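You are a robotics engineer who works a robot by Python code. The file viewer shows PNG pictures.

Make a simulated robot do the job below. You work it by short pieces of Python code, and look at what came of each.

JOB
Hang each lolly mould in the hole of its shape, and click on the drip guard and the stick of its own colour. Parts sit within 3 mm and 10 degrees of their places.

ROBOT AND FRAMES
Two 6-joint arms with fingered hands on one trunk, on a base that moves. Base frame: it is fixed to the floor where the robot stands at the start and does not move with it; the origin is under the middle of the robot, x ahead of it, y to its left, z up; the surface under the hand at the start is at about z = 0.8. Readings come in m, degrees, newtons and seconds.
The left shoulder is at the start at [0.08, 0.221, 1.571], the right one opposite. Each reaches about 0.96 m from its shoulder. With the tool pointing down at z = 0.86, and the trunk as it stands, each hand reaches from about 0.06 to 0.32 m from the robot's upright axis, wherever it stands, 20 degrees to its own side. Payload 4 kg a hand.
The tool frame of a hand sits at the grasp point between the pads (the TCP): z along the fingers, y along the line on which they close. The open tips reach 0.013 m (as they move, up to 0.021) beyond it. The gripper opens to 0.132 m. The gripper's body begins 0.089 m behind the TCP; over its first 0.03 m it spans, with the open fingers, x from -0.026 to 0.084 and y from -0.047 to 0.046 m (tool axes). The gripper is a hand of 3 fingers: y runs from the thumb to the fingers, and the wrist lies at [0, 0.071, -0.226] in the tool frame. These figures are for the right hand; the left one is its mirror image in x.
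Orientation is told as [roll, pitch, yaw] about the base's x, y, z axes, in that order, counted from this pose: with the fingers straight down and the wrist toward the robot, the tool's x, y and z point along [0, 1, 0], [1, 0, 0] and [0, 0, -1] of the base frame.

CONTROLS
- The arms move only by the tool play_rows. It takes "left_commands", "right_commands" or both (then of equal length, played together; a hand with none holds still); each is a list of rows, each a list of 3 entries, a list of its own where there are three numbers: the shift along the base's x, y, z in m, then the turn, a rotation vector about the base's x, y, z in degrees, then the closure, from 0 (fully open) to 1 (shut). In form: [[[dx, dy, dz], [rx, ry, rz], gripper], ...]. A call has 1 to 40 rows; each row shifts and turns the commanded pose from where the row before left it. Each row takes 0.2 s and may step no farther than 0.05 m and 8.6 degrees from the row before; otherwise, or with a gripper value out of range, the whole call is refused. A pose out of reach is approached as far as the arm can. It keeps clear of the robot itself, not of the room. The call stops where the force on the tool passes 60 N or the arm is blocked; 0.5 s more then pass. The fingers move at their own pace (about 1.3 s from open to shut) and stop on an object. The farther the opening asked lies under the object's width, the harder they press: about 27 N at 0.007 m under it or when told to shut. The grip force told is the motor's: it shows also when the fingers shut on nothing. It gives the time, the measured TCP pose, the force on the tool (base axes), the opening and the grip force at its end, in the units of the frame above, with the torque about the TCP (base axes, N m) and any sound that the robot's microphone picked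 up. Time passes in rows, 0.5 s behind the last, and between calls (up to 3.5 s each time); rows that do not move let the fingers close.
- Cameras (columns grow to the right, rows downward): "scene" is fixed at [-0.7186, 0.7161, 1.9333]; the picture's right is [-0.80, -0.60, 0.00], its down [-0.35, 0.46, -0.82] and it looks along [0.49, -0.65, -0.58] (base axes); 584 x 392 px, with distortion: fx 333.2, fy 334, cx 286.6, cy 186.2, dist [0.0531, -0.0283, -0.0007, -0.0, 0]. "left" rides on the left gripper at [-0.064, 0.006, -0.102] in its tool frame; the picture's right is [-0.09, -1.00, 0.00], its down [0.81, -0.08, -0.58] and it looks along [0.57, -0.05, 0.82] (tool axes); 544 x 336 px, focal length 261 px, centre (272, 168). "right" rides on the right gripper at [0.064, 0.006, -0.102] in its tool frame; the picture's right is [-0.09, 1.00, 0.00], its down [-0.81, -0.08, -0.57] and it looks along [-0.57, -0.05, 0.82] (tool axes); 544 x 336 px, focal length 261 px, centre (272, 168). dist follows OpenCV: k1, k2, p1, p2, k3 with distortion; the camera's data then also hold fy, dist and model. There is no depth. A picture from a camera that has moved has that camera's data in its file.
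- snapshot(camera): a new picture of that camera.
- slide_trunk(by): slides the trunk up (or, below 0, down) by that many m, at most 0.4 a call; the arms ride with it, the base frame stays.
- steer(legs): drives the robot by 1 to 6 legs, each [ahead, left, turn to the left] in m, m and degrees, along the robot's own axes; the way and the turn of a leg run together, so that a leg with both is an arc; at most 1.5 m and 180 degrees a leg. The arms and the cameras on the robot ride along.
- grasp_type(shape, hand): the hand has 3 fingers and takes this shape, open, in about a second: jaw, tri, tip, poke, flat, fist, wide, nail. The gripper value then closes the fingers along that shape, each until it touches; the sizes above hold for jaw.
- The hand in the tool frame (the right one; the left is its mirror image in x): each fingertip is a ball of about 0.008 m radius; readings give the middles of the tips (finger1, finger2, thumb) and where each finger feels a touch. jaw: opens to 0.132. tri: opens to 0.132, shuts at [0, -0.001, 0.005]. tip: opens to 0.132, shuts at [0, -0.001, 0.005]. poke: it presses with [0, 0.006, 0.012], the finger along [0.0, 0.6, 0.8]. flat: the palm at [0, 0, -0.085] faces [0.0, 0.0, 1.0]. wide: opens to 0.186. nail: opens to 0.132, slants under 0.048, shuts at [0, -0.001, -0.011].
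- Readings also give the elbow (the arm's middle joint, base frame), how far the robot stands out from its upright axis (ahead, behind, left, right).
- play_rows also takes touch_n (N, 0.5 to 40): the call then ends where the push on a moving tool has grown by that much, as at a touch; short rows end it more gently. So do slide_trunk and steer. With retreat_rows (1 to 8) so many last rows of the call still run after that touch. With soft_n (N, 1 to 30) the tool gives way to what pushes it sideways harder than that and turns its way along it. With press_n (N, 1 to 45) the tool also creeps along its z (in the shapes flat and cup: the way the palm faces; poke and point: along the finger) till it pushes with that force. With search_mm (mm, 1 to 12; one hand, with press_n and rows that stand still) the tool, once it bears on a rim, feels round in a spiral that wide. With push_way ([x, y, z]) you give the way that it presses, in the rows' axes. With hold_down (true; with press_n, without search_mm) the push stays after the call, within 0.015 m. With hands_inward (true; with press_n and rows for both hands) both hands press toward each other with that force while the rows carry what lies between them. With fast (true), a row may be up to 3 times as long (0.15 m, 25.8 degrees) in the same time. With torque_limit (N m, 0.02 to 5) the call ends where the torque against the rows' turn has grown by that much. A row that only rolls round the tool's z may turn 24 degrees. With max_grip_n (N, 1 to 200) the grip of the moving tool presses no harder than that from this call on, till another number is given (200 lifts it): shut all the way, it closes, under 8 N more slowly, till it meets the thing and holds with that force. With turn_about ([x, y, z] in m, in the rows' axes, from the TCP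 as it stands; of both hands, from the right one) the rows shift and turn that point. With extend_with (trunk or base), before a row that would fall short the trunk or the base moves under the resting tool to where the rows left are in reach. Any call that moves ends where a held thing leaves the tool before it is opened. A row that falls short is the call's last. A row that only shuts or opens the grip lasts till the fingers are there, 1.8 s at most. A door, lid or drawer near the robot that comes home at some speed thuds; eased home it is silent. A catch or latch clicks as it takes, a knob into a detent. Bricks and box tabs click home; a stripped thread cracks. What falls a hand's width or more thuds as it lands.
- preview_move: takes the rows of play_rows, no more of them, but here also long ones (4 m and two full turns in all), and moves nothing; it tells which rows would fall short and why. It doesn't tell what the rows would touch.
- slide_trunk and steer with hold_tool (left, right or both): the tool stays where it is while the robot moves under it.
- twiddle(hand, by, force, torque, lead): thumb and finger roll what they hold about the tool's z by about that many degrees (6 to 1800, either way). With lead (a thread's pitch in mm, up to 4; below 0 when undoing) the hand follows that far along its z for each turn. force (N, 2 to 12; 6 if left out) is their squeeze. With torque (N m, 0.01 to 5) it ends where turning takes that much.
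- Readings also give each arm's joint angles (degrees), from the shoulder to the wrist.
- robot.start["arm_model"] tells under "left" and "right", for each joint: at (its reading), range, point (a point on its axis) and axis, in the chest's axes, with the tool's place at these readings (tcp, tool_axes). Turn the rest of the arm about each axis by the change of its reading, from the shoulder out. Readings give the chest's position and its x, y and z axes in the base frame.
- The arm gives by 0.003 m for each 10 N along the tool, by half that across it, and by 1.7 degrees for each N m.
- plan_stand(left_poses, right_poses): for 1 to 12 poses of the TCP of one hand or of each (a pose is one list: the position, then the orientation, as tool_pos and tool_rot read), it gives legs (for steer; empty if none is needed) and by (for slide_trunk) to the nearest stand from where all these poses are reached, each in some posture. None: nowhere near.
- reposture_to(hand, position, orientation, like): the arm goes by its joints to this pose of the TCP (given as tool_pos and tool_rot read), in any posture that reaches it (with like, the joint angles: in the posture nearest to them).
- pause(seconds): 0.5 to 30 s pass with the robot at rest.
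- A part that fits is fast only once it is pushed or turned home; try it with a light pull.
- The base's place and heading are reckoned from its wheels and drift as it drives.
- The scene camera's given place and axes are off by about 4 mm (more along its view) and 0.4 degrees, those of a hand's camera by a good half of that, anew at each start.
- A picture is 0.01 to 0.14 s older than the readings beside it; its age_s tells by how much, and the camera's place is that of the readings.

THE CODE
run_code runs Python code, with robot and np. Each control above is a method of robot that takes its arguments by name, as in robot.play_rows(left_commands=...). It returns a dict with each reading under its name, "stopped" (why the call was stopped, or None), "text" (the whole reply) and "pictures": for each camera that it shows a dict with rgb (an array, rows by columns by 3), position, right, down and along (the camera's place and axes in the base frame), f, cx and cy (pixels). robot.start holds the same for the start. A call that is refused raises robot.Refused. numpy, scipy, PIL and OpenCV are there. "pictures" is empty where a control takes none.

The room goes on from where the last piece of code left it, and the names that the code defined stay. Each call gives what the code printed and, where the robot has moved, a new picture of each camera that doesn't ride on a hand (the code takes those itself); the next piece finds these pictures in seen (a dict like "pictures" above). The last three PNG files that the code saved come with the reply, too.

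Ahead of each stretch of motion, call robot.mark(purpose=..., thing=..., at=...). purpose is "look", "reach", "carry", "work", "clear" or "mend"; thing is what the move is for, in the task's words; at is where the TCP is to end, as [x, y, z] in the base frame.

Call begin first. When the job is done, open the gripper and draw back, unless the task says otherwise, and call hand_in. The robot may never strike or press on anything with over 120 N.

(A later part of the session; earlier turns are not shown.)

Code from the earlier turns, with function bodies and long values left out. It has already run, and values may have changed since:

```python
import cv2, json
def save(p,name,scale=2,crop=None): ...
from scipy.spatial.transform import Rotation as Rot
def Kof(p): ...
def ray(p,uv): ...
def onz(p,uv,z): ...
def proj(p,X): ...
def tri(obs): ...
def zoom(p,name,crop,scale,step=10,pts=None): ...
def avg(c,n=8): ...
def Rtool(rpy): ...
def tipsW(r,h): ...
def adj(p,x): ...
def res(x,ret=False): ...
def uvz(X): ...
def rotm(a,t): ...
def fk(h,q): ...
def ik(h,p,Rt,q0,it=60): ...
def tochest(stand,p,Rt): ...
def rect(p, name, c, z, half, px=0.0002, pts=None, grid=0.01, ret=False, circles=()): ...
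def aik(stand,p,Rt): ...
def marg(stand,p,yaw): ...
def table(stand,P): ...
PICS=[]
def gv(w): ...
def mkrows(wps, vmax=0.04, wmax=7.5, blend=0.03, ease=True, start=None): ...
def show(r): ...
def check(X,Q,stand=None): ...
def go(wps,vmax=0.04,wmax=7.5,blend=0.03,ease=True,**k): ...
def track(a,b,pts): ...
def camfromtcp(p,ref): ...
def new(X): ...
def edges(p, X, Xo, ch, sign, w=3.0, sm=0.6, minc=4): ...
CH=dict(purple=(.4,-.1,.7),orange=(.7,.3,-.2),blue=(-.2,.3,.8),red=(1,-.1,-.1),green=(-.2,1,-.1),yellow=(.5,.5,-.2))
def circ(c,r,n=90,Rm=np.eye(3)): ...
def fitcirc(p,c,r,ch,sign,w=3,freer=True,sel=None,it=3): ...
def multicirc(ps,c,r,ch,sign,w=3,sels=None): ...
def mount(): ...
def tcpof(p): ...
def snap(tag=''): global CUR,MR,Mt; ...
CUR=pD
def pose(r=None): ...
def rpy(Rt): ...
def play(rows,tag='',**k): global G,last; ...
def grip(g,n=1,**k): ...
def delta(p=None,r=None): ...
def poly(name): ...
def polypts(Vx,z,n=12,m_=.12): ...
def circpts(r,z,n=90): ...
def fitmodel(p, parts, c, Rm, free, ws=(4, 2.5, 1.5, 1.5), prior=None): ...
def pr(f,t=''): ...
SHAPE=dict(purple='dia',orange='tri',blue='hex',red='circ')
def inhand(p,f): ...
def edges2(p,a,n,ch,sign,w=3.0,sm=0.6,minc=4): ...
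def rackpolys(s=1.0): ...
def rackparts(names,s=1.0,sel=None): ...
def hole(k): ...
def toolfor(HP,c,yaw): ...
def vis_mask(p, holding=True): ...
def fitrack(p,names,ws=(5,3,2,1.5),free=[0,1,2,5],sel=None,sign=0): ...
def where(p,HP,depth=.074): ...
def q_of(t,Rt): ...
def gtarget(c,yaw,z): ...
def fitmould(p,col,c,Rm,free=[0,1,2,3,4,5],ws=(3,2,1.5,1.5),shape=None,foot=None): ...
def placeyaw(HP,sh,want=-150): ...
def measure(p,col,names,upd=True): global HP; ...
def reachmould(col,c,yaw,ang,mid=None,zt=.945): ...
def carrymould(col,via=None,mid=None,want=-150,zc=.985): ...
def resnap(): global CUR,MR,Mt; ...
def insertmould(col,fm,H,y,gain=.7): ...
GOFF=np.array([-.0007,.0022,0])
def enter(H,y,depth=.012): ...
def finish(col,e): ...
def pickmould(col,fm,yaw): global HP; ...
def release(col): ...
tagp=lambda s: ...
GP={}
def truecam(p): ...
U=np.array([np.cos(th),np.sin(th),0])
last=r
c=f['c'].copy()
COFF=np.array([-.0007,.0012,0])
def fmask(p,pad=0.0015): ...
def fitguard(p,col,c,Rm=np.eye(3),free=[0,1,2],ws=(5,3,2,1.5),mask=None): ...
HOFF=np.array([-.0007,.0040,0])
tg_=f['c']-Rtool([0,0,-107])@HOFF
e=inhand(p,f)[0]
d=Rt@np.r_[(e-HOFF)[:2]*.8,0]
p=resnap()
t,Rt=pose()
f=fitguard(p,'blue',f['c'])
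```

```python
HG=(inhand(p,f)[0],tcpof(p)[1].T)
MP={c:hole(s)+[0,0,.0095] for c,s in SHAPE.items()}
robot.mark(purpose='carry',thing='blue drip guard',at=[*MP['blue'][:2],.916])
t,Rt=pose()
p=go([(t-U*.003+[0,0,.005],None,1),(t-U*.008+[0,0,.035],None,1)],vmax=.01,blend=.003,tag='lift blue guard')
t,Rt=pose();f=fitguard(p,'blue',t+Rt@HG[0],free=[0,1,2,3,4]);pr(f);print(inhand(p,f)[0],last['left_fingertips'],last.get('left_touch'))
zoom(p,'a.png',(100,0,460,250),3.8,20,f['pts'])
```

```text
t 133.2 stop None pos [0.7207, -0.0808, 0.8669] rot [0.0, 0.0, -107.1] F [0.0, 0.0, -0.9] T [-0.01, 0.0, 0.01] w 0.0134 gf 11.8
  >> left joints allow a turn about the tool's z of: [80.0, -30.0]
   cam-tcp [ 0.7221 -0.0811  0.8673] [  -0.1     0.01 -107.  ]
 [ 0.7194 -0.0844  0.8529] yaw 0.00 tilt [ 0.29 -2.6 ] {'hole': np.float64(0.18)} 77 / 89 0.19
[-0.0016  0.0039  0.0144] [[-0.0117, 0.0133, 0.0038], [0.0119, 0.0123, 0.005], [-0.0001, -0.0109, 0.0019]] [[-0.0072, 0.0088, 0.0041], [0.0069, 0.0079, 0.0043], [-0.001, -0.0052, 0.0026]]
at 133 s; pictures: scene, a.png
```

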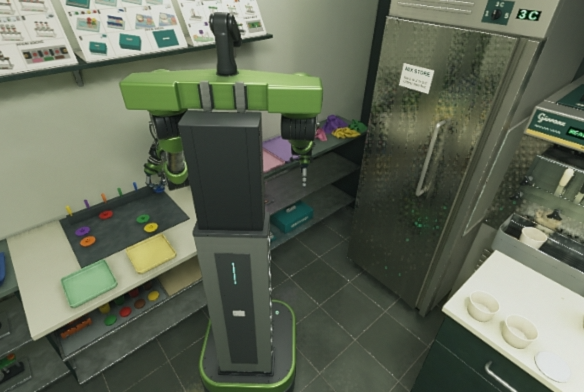

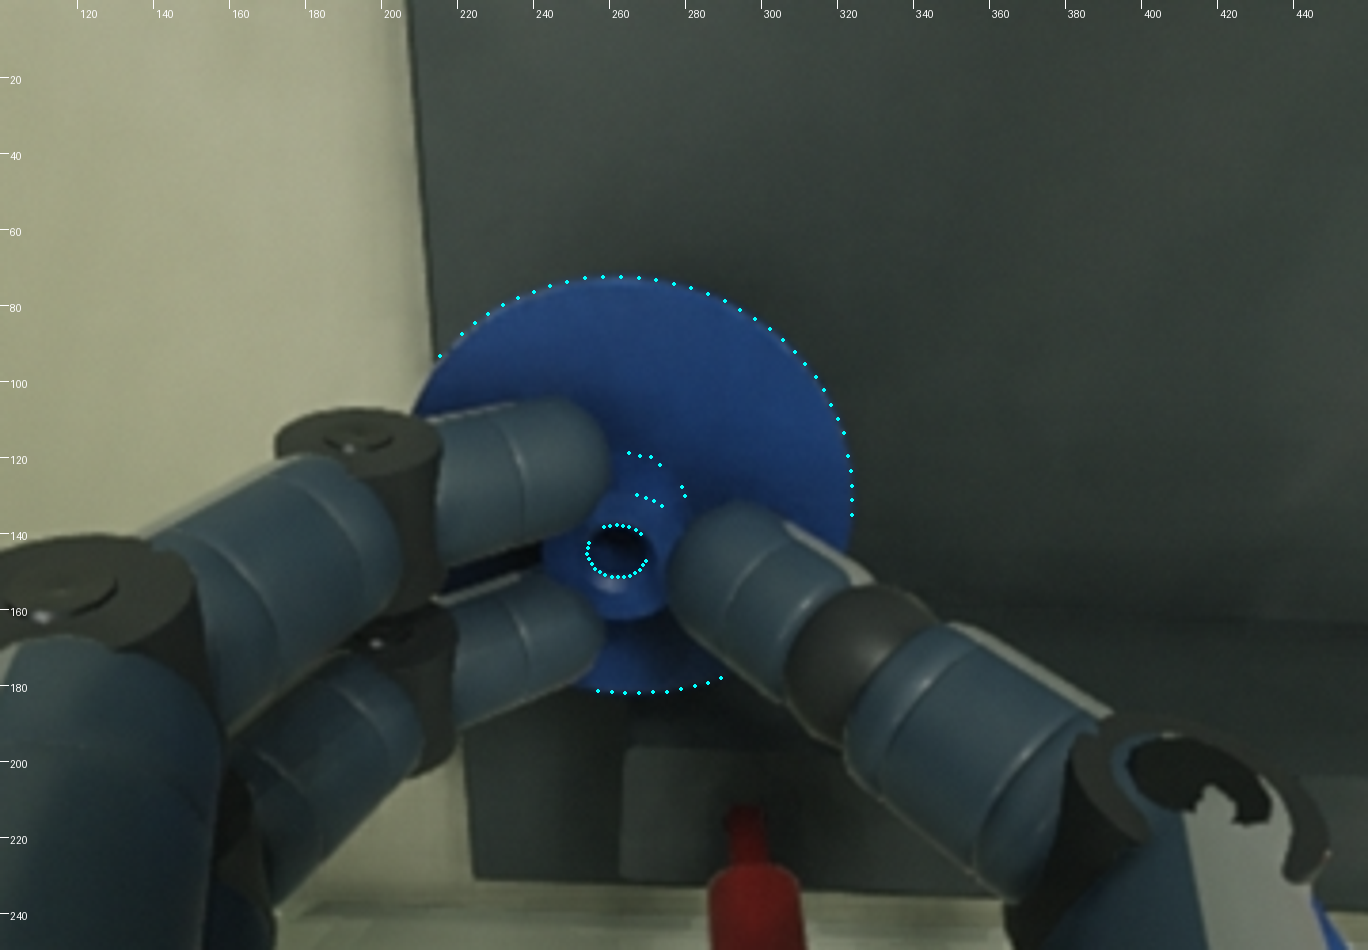

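```python
def gtool(HG,c,yaw):
    # tool pose that holds the part level with its origin at c
    Rt=Rtool([0,0,yaw]);n=Rt@HG[1][:,2];ax=np.cross(n,[0,0,1]);Rt=Rot.from_rotvec(ax).as_matrix()@Rt
    return np.array(c)-Rt@HG[0],Rt
HG=inhand(p,f)
def guardmask(p,fg):
    M0=fmask(p);M=np.ones((336,544),np.uint8)
    for z in (0,-.003): cv2.fillPoly(M,[proj(p,circ(fg['c']+fg['R'][:,2]*z,.0313,60,fg['R'])).round().astype(np.int32)],0)
    cv2.fillPoly(M,[proj(p,circ(fg['c']-fg['R'][:,2]*.009,.025,60,fg['R'])).round().astype(np.int32)],0)
    return lambda a:M0(a)&(M[np.clip(a[:,1].round().astype(int),0,335),np.clip(a[:,0].round().astype(int),0,543)]>0)
def fitrim(p,col,c,M,free=[0,1],ws=(5,3,2,1.5)):
    ch=CH[col];dd=lambda X,N:((p['position']-X)*N).sum(1)
    parts=[(*circpts(.030,0,180),ch,0,None,lambda X,N,a:((dd(X,N)>0.015)|(dd(X,N)<-0.002))&M(a)),(*circpts(.030,-.011,180),ch,0,None,lambda X,N,a:(dd(X,N)>0.015)&M(a)),(*circpts(.0252,0,180),ch,1,None,lambda X,N,a:(dd(X,N)>-0.02)&M(a))]
    return fitmodel(p,parts,c,np.eye(3),free,ws)
def lookguard(p,col):
    t,Rt=tcpof(p);fg=fitguard(p,col,t+Rt@HG[0],Rt@HG[1],free=[0,1,2,3,4],ws=(2.5,2,1.5));pr(fg,'guard');print('   in hand',inhand(p,fg)[0],HG[0])
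    M=guardmask(p,fg);fr=fitrim(p,col,MP[col],M);pr(fr,'rim');print('   guard-rim',((fg['c']-fr['c'])*1000).round(1),'rim-nominal',((fr['c']-MP[col])*1000).round(1))
    pts=[fg['pts'],fr['pts']]
    for c2 in MP:
        u=proj(p,MP[c2])
        if c2!=col and c2 not in DONE and 0<u[0]<544 and -10<u[1]<330:
            try:
                f2=fitrim(p,c2,MP[c2],M)
                if f2['n']>40: print('   ',c2,((f2['c']-MP[c2])*1000).round(1),f2['n'],f2['N']);pts.append(f2['pts'])
            except Exception as e: pass
    zoom(p,'a.png',(60,0,480,260),3.3,20,np.vstack(pts));return fg,fr
DONE=set()
tp,Rt=gtool(HG,MP['blue']+[0,0,.033],-150);t=pose()[0]
p=go([(t-U*.012+[0,0,.085],-116,1),(tp+[0,0,.016],Rt,1),(tp,Rt,1)],blend=.02,tag='guard over blue')
fg,fr=lookguard(p,'blue')
```

```text
t 137.0 stop None pos [0.5933, -0.3573, 0.9432] rot [1.0, -2.2, -149.8] F [0.3, 0.3, 1.1] T [-0.01, 0.01, 0.04] w 0.0138 gf 12.1
  >> left joints allow a turn about the tool's z of: [70.0, -30.0]
   cam-tcp [ 0.5935 -0.3569  0.9433] [   0.9    -2.31 -149.97]
guard [ 0.5891 -0.3586  0.9283] yaw -42.90 tilt [0.46 3.33] {'hole': np.float64(-0.38)} 59 / 67 0.2
   in hand [-0.0009  0.0041  0.0151] [-0.0016  0.0039  0.0144]
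rim [ 0.5899 -0.3564  0.8981] yaw 0.00 tilt [0. 0.] {} 127 / 131 0.25
   guard-rim [-0.8 -2.1 30.2] rim-nominal [-1.   0.2  0. ]
    yellow [-0.9  0.4  0. ] 179 259
    green [-0.5  2.5  0. ] 99 128
at 137 s; pictures: scene, a.png
```

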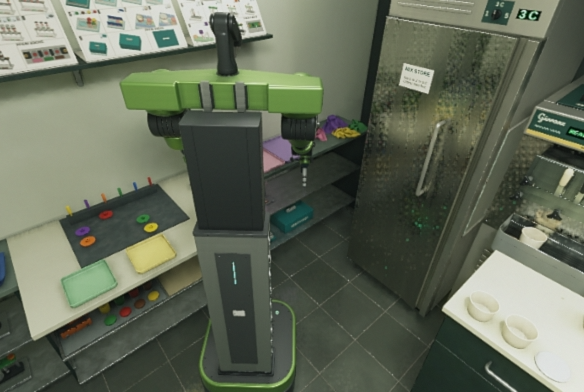

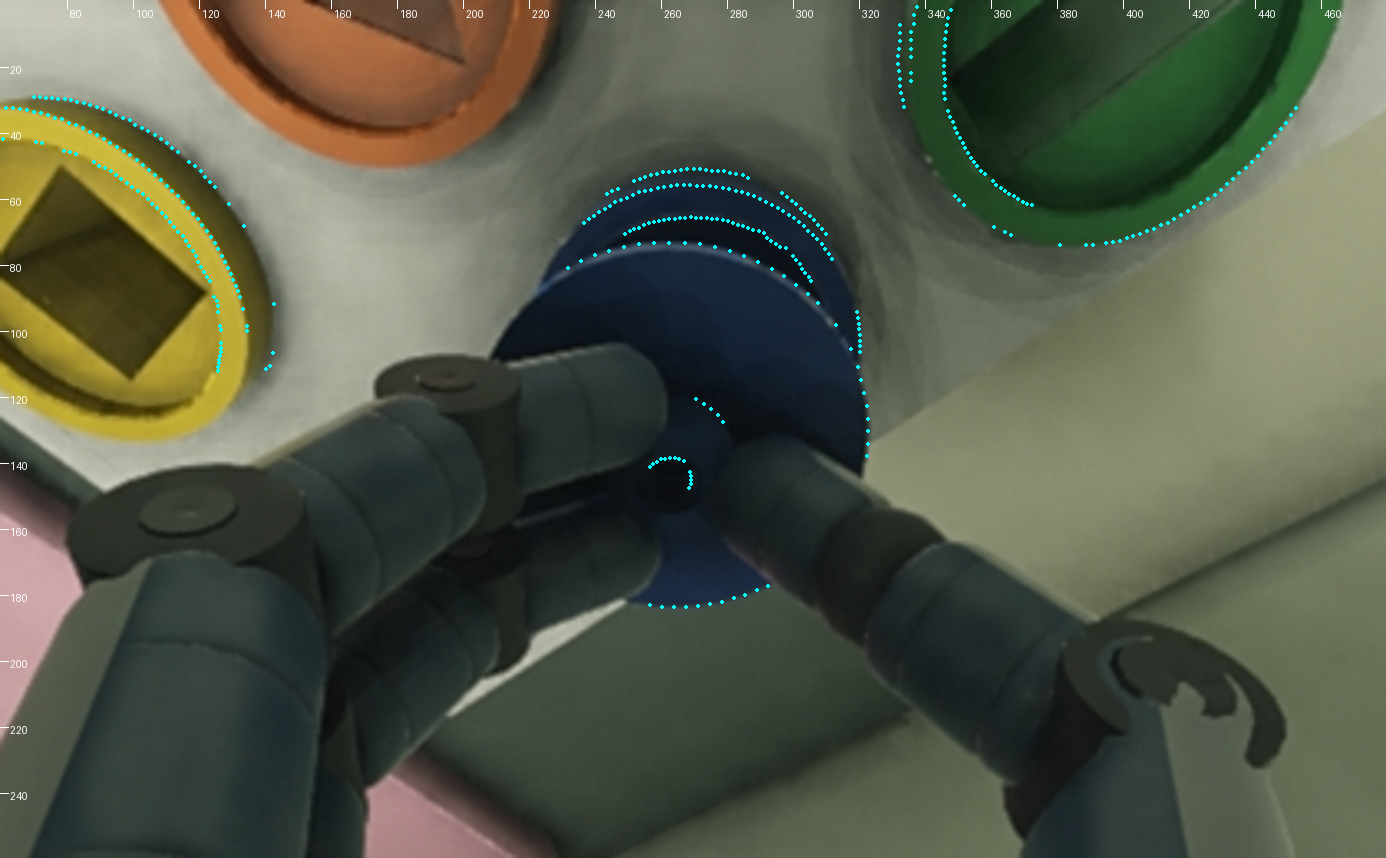

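```python
def lowerguard(col,fg,fr,tn=3):
    t,Rt=pose();gc=(fg['c']+t+Rt@HG[0])/2;e=fr['c']-gc;print('corr',e*1000);dz=e[2];e[2]=0
    p=go([(t+e+[0,0,dz+.016],None,1),(t+e+[0,0,dz-.002],None,1)],vmax=.004,blend=.001,ease=False,touch_n=tn,tag='guard touch '+col)
    return p
def lookguard2(p,col):
    t,Rt=tcpof(p);fg=fitguard(p,col,t+Rt@HG[0],Rt@HG[1],free=[0,1,2],ws=(2.5,2,1.5));pr(fg,'guard');print('   in hand',inhand(p,fg)[0],'touch',last.get('left_touch'))
    M=guardmask(p,fg);pts=[fg['pts']]
    for c2 in MP:
        u=proj(p,MP[c2])
        if c2 not in DONE and 0<u[0]<544 and -30<u[1]<330:
            try:
                f2=fitrim(p,c2,MP[c2],M)
                if f2['n']>25: print('   ',c2,((f2['c']-MP[c2])*1000).round(1),f2['n'],f2['N']);pts.append(f2['pts'])
            except Exception as e: pass
    print('   guard-nominal',((fg['c']-MP[col])*1000).round(1))
    q=dict(p);q['rgb']=(255*(p['rgb']/255.)**.65).astype(np.uint8)
    zoom(q,'a.png',(150,30,390,210),5.5,20);return fg
p=lowerguard('blue',fg,fr)
fg=lookguard2(p,'blue')
```

```text
corr [  0.8549   1.8128 -30.541 ]
t 139.4 stop stopped in row 9 (left hand): the force on the tool changed by as much as was asked; the commanded pose now lies on the row's line, as far along as the tool got pos [0.594, -0.3536, 0.9202] rot [1.0, -2.3, -149.8] F [0.4, -1.5, -0.5] T [-0.02, -0.01, 0.02] w 0.0118 gf 12.3
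  >> left joints allow a turn about the tool's z of: [70.0, -40.0] | stopped in row 9 (left hand): the force on the tool changed by as much as was asked; the commanded pose now lies on the row's line, as far along as the tool got
   cam-tcp [ 0.5962 -0.3534  0.9204] [   0.94   -2.21 -149.87]
guard [ 0.5925 -0.3567  0.9025] yaw -42.86 tilt [-0.16 -0.09] {'hole': np.float64(-0.57)} 55 / 68 0.21
   in hand [0.0008 0.0042 0.0181] touch [[-0.0069, 0.0093, 0.0041], [0.008, 0.0081, 0.0046], [-0.0008, -0.0049, 0.004]]
    purple [ 0.4 -1.2  0. ] 39 41
    orange [-0.3  0.8  0. ] 96 119
    blue [ 0.9 -0.3  0. ] 39 41
    yellow [ 0.1 -1.3  0. ] 151 173
    green [1.7 1.3 0. ] 113 135
   guard-nominal [ 1.6 -0.1  4.4]
at 139 s; pictures: scene, a.png
```

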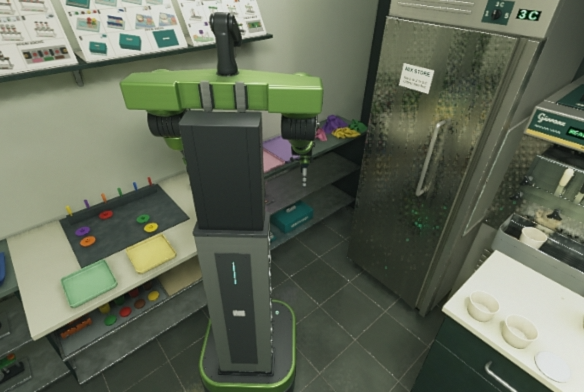

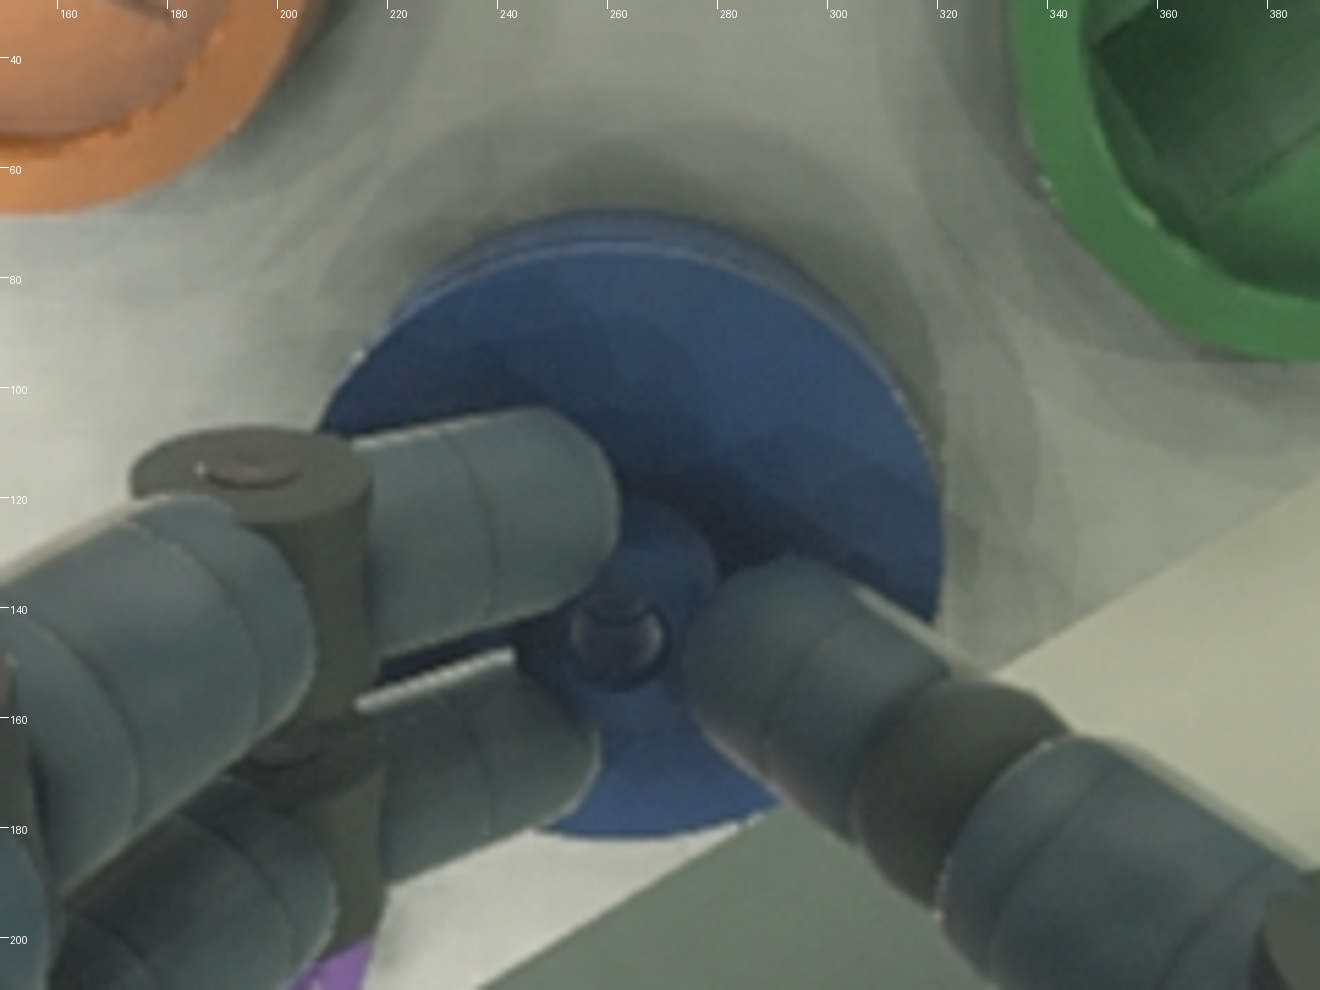

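```python
print(last['text'][-300:],last['left_fingertips'])
robot.mark(purpose='work',thing='blue drip guard',at=[.595,-.355,.912])
p=play([[[0,0,0],[0,0,0],1.0]]*6,press_n=15,push_way=[0,0,-1],tag='press blue guard')
print(last.get('left_mean force'),last['left_fingertips'],[k for k in last if 'sound' in k])
fg=lookguard2(p,'blue')
```

```text
, 0.312]
chest position: [0.0165, 0.0332, 1.4418]
chest axes: [[0.5498, -0.8353, -0.0037], [0.8353, 0.5498, 0.0001], [0.002, -0.0031, 1.0]]
stopped in row 9 (left hand): the force on the tool changed by as much as was asked; the commanded pose now lies on the row's line, as far along as the tool got [[-0.0125, 0.0126, 0.0042], [0.0113, 0.0126, 0.0053], [0.0, -0.0111, 0.003]]
t 140.7 stop None pos [0.5957, -0.3534, 0.9151] rot [1.4, -2.0, -150.0] F [0.0, -1.6, 14.4] T [0.01, 0.03, 0.05] w 0.0129 gf 12.5
  >> left joints allow a turn about the tool's z of: [70.0, -40.0] | heard: snap
   cam-tcp [ 0.5958 -0.3535  0.915 ] [   1.23   -2.07 -149.93]
[0.07, -1.84, 10.11] [[-0.0125, 0.0126, 0.0042], [0.0123, 0.0135, 0.0047], [0.0, -0.0108, 0.002]] []
guard [ 0.592  -0.3571  0.8983] yaw -42.90 tilt [-0.43  0.09] {'hole': np.float64(-0.26)} 55 / 71 0.28
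   in hand [0.0009 0.0045 0.0169] touch [[-0.0086, 0.01, 0.0049], [0.0078, 0.0097, 0.0075], [-0.0027, -0.0076, 0.0069]]
    purple [-0.4  0.4  0. ] 42 52
    orange [-0.9  2.   0. ] 99 118
    blue [0.1 0.8 0. ] 44 44
    yellow [-0.4 -0.   0. ] 134 155
    green [0.8 2.4 0. ] 117 135
   guard-nominal [ 1.1 -0.5  0.2]
at 141 s; pictures: scene, a.png
```

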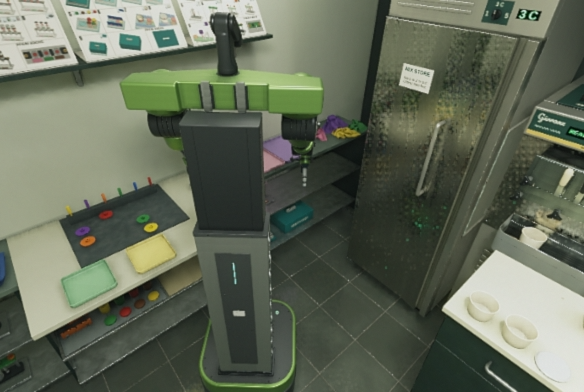

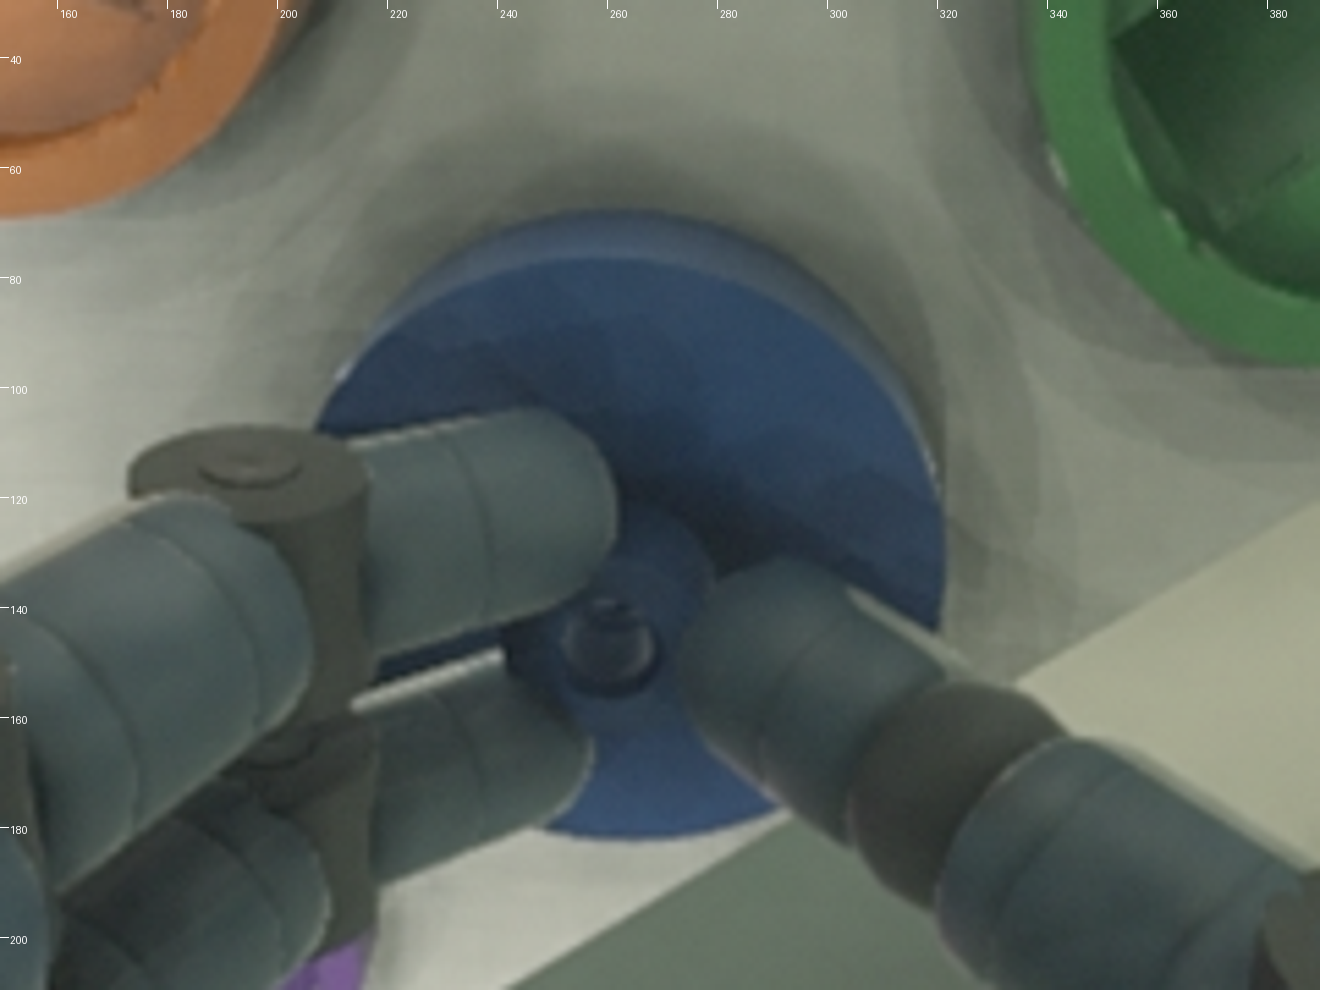

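```python
pP=CUR
p=play([[[0,0,.003],[0,0,0],1.0]]*3,tag='pull blue guard')
fg=lookguard2(p,'blue')
```

```text
t 141.8 stop None pos [0.5947, -0.3532, 0.9183] rot [1.0, -2.1, -149.9] F [0.0, -3.6, -0.3] T [-0.06, 0.01, 0.02] w 0.0127 gf 12.3
  >> left joints allow a turn about the tool's z of: [70.0, -40.0]
   cam-tcp [ 0.5947 -0.3537  0.9181] [   1.22   -2.17 -149.91]
guard [ 0.5902 -0.3537  0.906 ] yaw -42.88 tilt [-0.33  0.14] {'hole': np.float64(0.06)} 29 / 43 0.33
   in hand [-0.0025  0.0035  0.0122] touch [[-0.0065, 0.0094, 0.0047], [0.0087, 0.0097, 0.0045], [-0.0012, -0.0057, 0.0031]]
    purple [-0.2 -2.3  0. ] 41 47
    orange [-1.3  0.4  0. ] 98 120
    yellow [-1.1 -1.7  0. ] 152 167
    green [1.1 1.1 0. ] 103 138
   guard-nominal [-0.7  2.9  7.9]
at 142 s; pictures: scene, a.png
```

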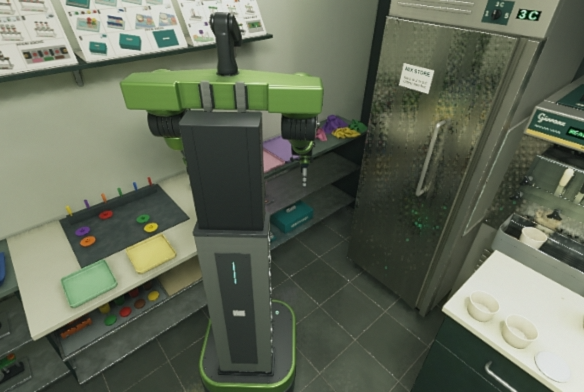

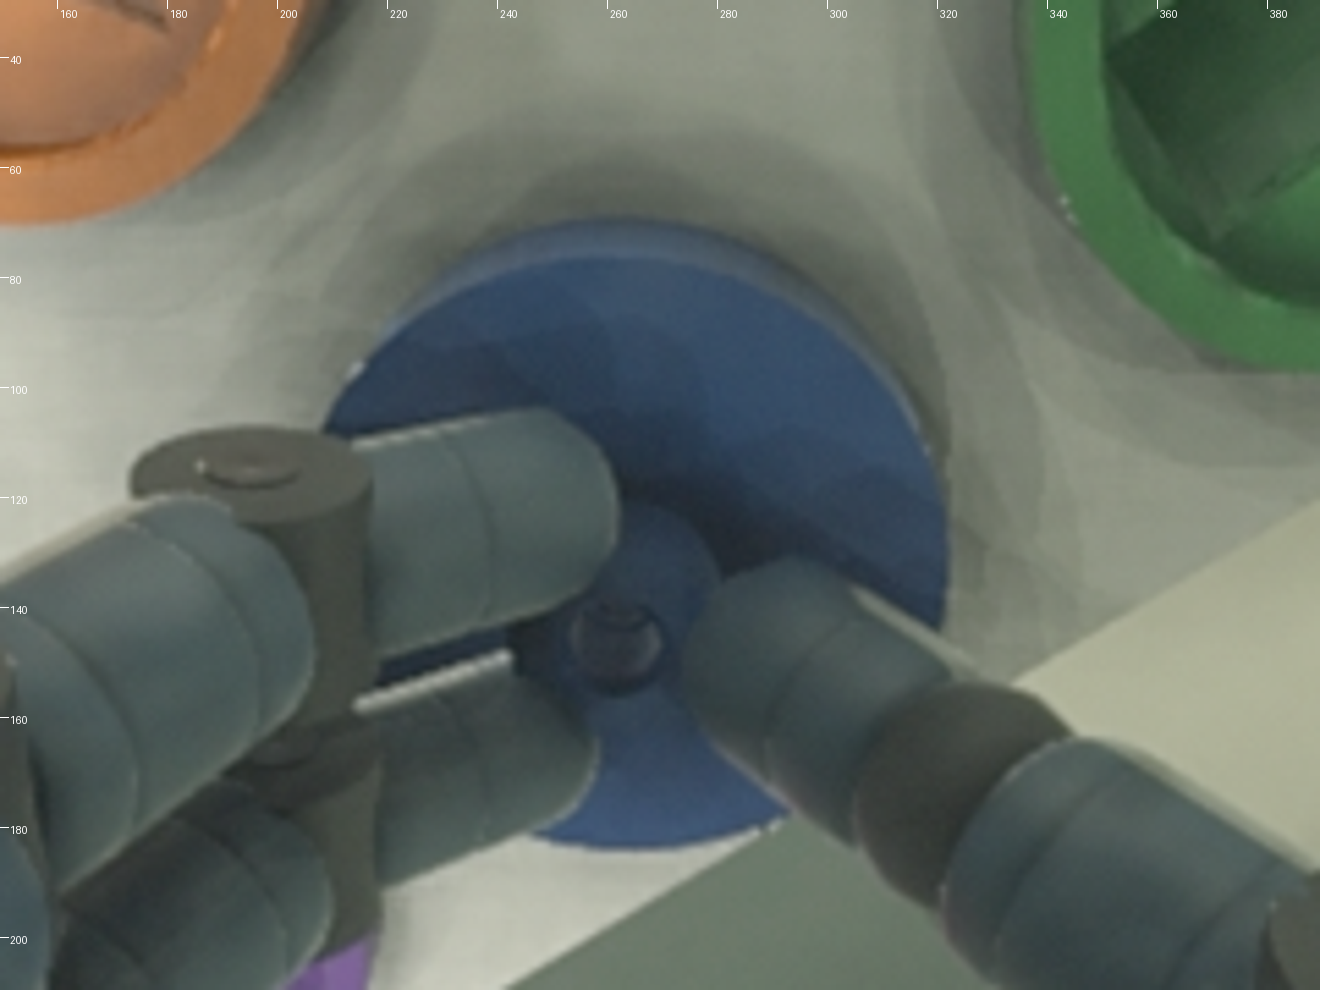

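```python
robot.mark(purpose='clear',thing='blue drip guard',at=[.594,-.355,.95])
p=play([[[0,-.0014,-.0028],[0,0,0],1.0],[[0,0,0],[0,0,0],gv(.030)]],tag='released blue guard')
fg=lookguard2(p,'blue');print(last['left_fingertips'])
```

```text
t 143.5 stop None pos [0.5937, -0.3538, 0.9162] rot [0.9, -2.3, -149.9] F [-1.0, 0.1, 2.6] T [-0.05, 0.03, 0.0] w 0.0351 gf 11.9
  >> left joints allow a turn about the tool's z of: [70.0, -40.0]
   cam-tcp [ 0.592  -0.3533  0.9159] [   0.87   -2.31 -149.9 ]
guard [ 0.5901 -0.3566  0.8907] yaw -42.89 tilt [-0.03 -0.1 ] {'hole': np.float64(0.0)} 50 / 56 0.31
   in hand [0.0015 0.0023 0.0253] touch [None, [0.0088, 0.0223, 0.0144], [0.0006, -0.0265, 0.0131]]
    purple [-1.8 -1.3  0. ] 104 108
    orange [-2.5  0.8  0. ] 104 125
    blue [ 0.8 -2.3  0. ] 50 50
    yellow [-2.2 -1.3  0. ] 129 144
    green [-0.6  1.5  0. ] 116 148
   guard-nominal [-0.8 -0.  -7.4]
[[-0.0116, 0.0227, 0.0053], [0.0121, 0.0243, 0.0049], [-0.0003, -0.0292, 0.004]]
at 144 s; pictures: scene, a.png
```

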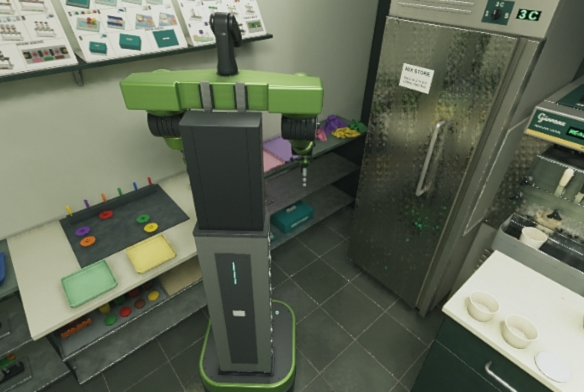

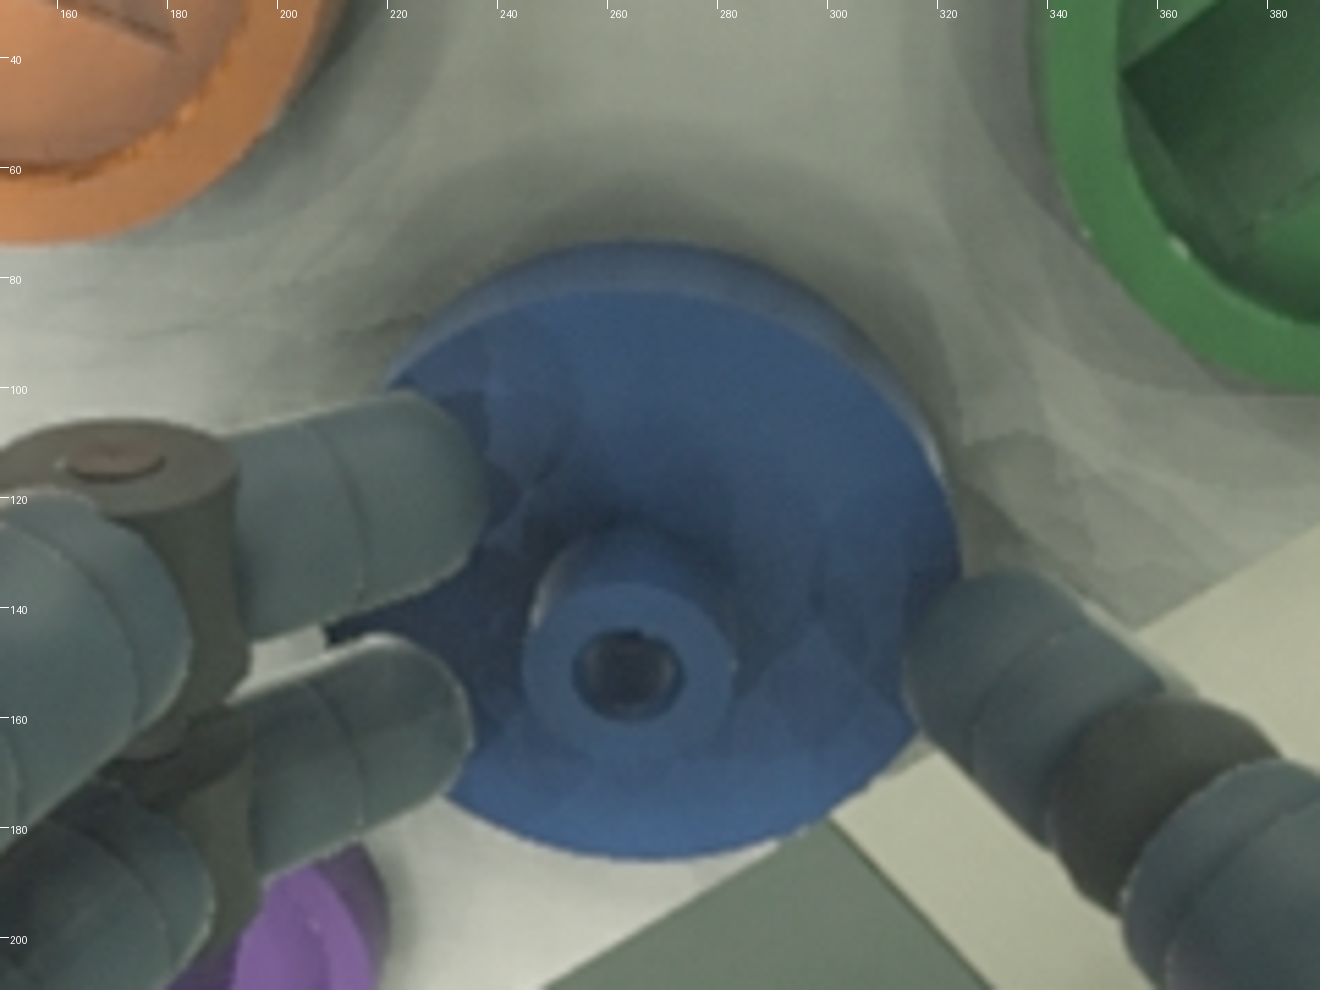

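```python
DONE.add('blue')
def reachguard(col,yaw,mid=None,zt=.945):
    c=np.r_[GP[col][:2],.815]+Rtool([0,0,yaw])@GOFF
    robot.mark(purpose='reach',thing=col+' drip guard',at=[c[0],c[1],.83])
    t=pose()[0];tg_=c-Rtool([0,0,yaw])@HOFF+[0,0,.04]
    wps=[((t[0],t[1],zt),None,gv(.03))]+([(mid[0],mid[1],gv(.03))] if mid else [])+[(tg_+[0,0,mid[2] if mid and len(mid)>2 else .045],yaw,gv(.028)),(tg_,yaw,gv(.028))]
    rows,X,Q=mkrows(wps);print('margin',check(X,Q),len(rows))
    p=go(wps,tag='hover guard '+col)
    f=fitguard(p,col,c,free=[0,1],ws=(10,6,3,2,1.5));f=fitguard(p,col,f['c'],ws=(2,1.5));pr(f);print(inhand(p,f)[0])
    zoom(p,'a.png',(0,0,544,336),2.5,20,f['pts']);return f
f=reachguard('green',-148,mid=((.605,-.18,.945),-150))
```

```text
margin 15.506018152905341 15
t 144.8 stop stopped in row 4 (left hand): the held thing left the tool; the commanded pose is now the measured one pos [0.5961, -0.325, 0.9383] rot [0.8, -2.1, -149.9] F [0.6, -0.4, -0.9] T [0.0, -0.02, -0.04] w 0.0297 gf 0.1
  >> left joints allow a turn about the tool's z of: [70.0, -30.0] | stopped in row 4 (left hand): the held thing left the tool; the commanded pose is now the measured one
   cam-tcp [ 0.5962 -0.3246  0.9389] [   0.93   -1.98 -149.91]
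Traceback (most recent call last):
  File "code71", line 10, in reachguard
    f=fitguard(p,col,c,free=[0,1],ws=(10,6,3,2,1.5));f=fitguard(p,col,f['c'],ws=(2,1.5));pr(f);print(inhand(p,f)[0])
  File "code62", line 14, in fitguard
    f=fitmodel(p,parts,c,Rm,free,ws)
  File "code21", line 35, in fitmodel
    s=least_squares(f,np.zeros(len(free)+len(groups)),loss='cauchy',f_scale=.25,x_scale=.001)
  File "code21", line 34, in f
    return np.concatenate([((proj(p,(X+N*(of[groups.index(g)] if g else 0))@R2_.T+c2).reshape(-1,2)-e)*n).sum(1) for X,N,n,e,g in D if len(X)])
           ~~~~~~~~~~~~~~^^^^^^^^^^^^^^^^^^^^^^^^^^^^^^^^^^^^^^^^^^^^^^^^^^^^^^^^^^^^^^^^^^^^^^^^^^^^^^^^^^^^^^^^^^^^^^^^^^^^^^^^^^^^^^^^^^^^^^
ValueError: need at least one array to concatenate
at 145 s; pictures: scene
```

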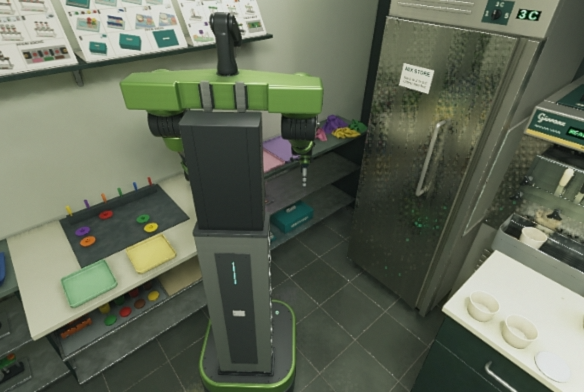

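```python
save(CUR,'b.png',2.5)
f=reachguard('green',-148,mid=((.605,-.18,.945),-150),zt=.94)
```

```text
margin 16.07960363237757 14
t 148.1 stop None pos [0.6212, 0.1008, 0.8546] rot [0.3, -0.3, -148.1] F [0.4, 0.0, -0.3] T [-0.02, -0.02, -0.02] w 0.03 gf 0.1
  >> left joints allow a turn about the tool's z of: [20.0, -80.0]
   cam-tcp [0.6215 0.1016 0.8549] [   0.29   -0.22 -148.1 ]
 [0.619  0.0986 0.8169] yaw 0.00 tilt [0. 0.] {'hole': np.float64(0.07)} 118 / 147 0.22
[0.001  0.0036 0.038 ]
at 148 s; pictures: scene, b.png, a.png
```

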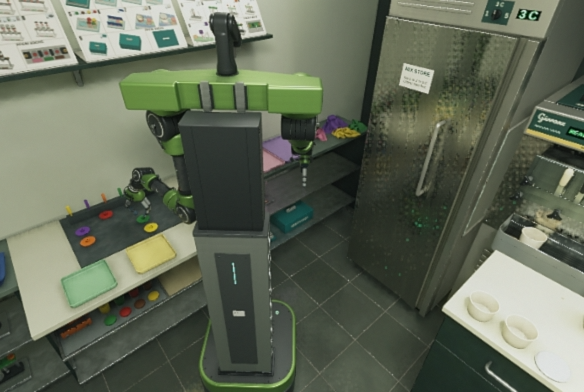

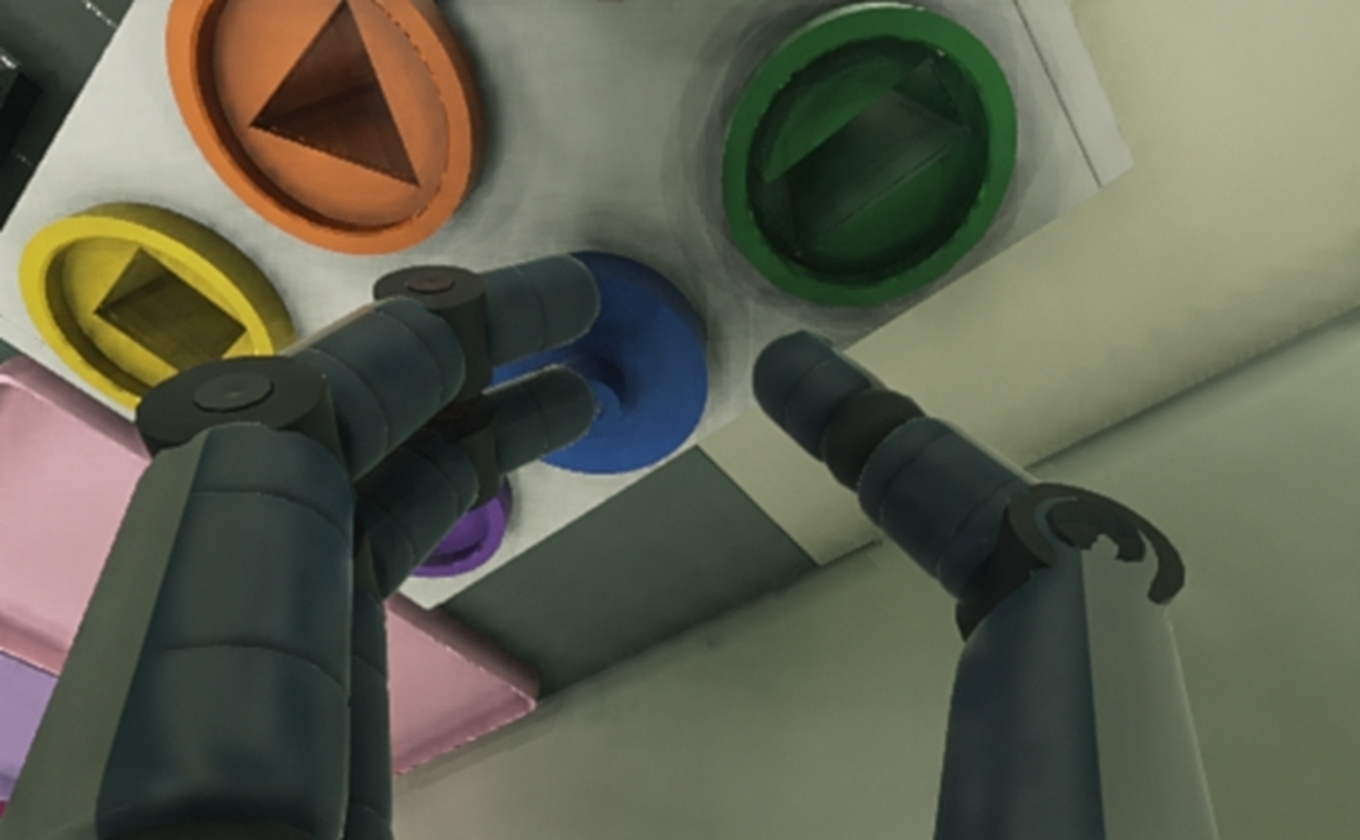

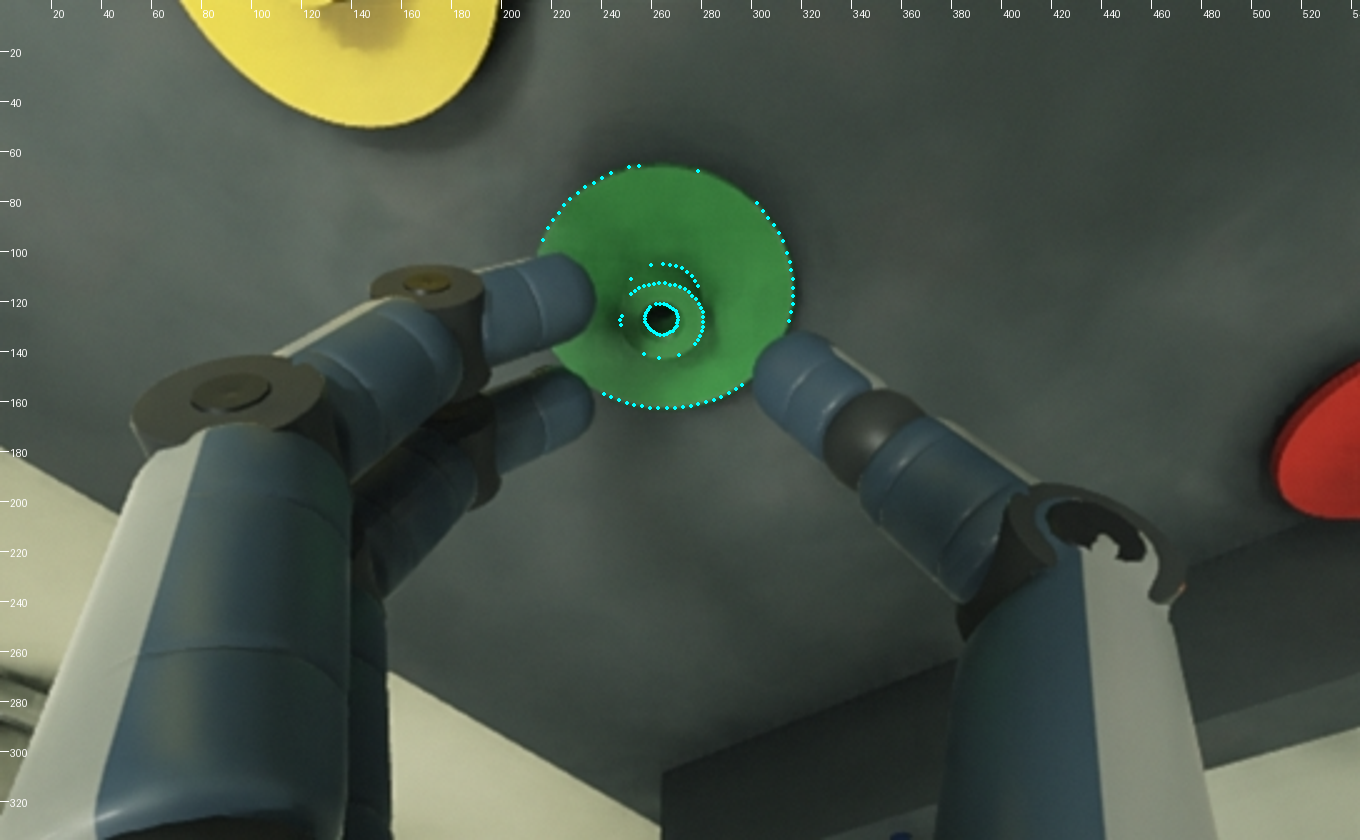

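```python
def Rg(yaw): return Rtool([0,0,yaw])@rotm([1,0,0],np.radians(-3))
def pickguard(col,f,yaw):
    global HG
    Rt=Rg(yaw);tg_=f['c']-Rt@np.r_[-.0009,.0034,.0147]
    p=go([(tg_+[0,0,.008],Rt,gv(.026)),(tg_-[0,0,.004],Rt,gv(.026))],vmax=.005,blend=.001,ease=False,touch_n=2,tag='on guard '+col)
    assert last['stopped']
    f=fitguard(p,col,f['c']);pr(f);print('in hand',inhand(p,f)[0],last.get('left_touch'))
    assert np.abs(inhand(p,f)[0]-[-.0009,.0034,.0147]).max()<.0042
    p=play([[[0,0,0],[0,0,0],gv(.026)]]+[[[0,0,0],[0,0,0],1.0]]*3,max_grip_n=12,press_n=4,push_way=[0,0,-1],tag='grip guard '+col)
    t,Rt=pose();f=fitguard(p,col,t+Rt@np.r_[-.001,.0035,.014]);pr(f);HG=inhand(p,f);print('in hand',HG[0],last['left_fingertips'],last.get('left_touch'))
    pr(fitguard(p,col,f['c'],free=[0,1,2,3,4]))
    zoom(p,'b.png',(150,30,390,210),5.5,20,f['pts']);return f
f=pickguard('green',f,-148)
```

```text
t 150.1 stop stopped in row 6 (left hand): the force on the tool changed by as much as was asked; the commanded pose now lies on the row's line, as far along as the tool got pos [0.6221, 0.0993, 0.8337] rot [-0.3, -2.7, -148.1] F [0.1, -0.1, 2.4] T [0.04, -0.04, 0.03] w 0.0271 gf 0.1
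  >> left joints allow a turn about the tool's z of: [20.0, -80.0] | stopped in row 6 (left hand): the force on the tool changed by as much as was asked; the commanded pose now lies on the row's line, as far along as the tool got
   cam-tcp [0.6224 0.0992 0.8332] [  -0.43   -2.69 -148.12]
 [0.6187 0.0986 0.8174] yaw 0.00 tilt [0. 0.] {'hole': np.float64(0.38)} 76 / 123 0.29
in hand [-0.0014  0.0027  0.0159] [None, None, [-0.0018, -0.0242, 0.0146]]
t 151.9 stop None pos [0.6218, 0.1001, 0.8317] rot [-0.3, -2.7, -148.1] F [-0.3, 0.0, 0.4] T [-0.01, -0.02, 0.0] w 0.0096 gf 11.7
  >> left joints allow a turn about the tool's z of: [20.0, -80.0]
   cam-tcp [0.6232 0.0998 0.8316] [  -0.38   -2.69 -148.15]
 [0.6152 0.0969 0.8163] yaw 0.00 tilt [0. 0.] {'hole': np.float64(0.22)} 77 / 93 0.24
in hand [-0.0017  0.0076  0.0157] [[-0.0119, 0.0171, 0.0046], [0.0124, 0.0141, 0.0052], [0.001, -0.0086, 0.0039]] [[-0.0079, 0.0121, 0.0051], [0.007, 0.0114, 0.0045], [0.001, -0.002, 0.0046]]
 [0.6152 0.0969 0.8163] yaw -0.00 tilt [-0.34 -0.44] {'hole': np.float64(0.23)} 78 / 93 0.23
at 152 s; pictures: scene, b.png
```

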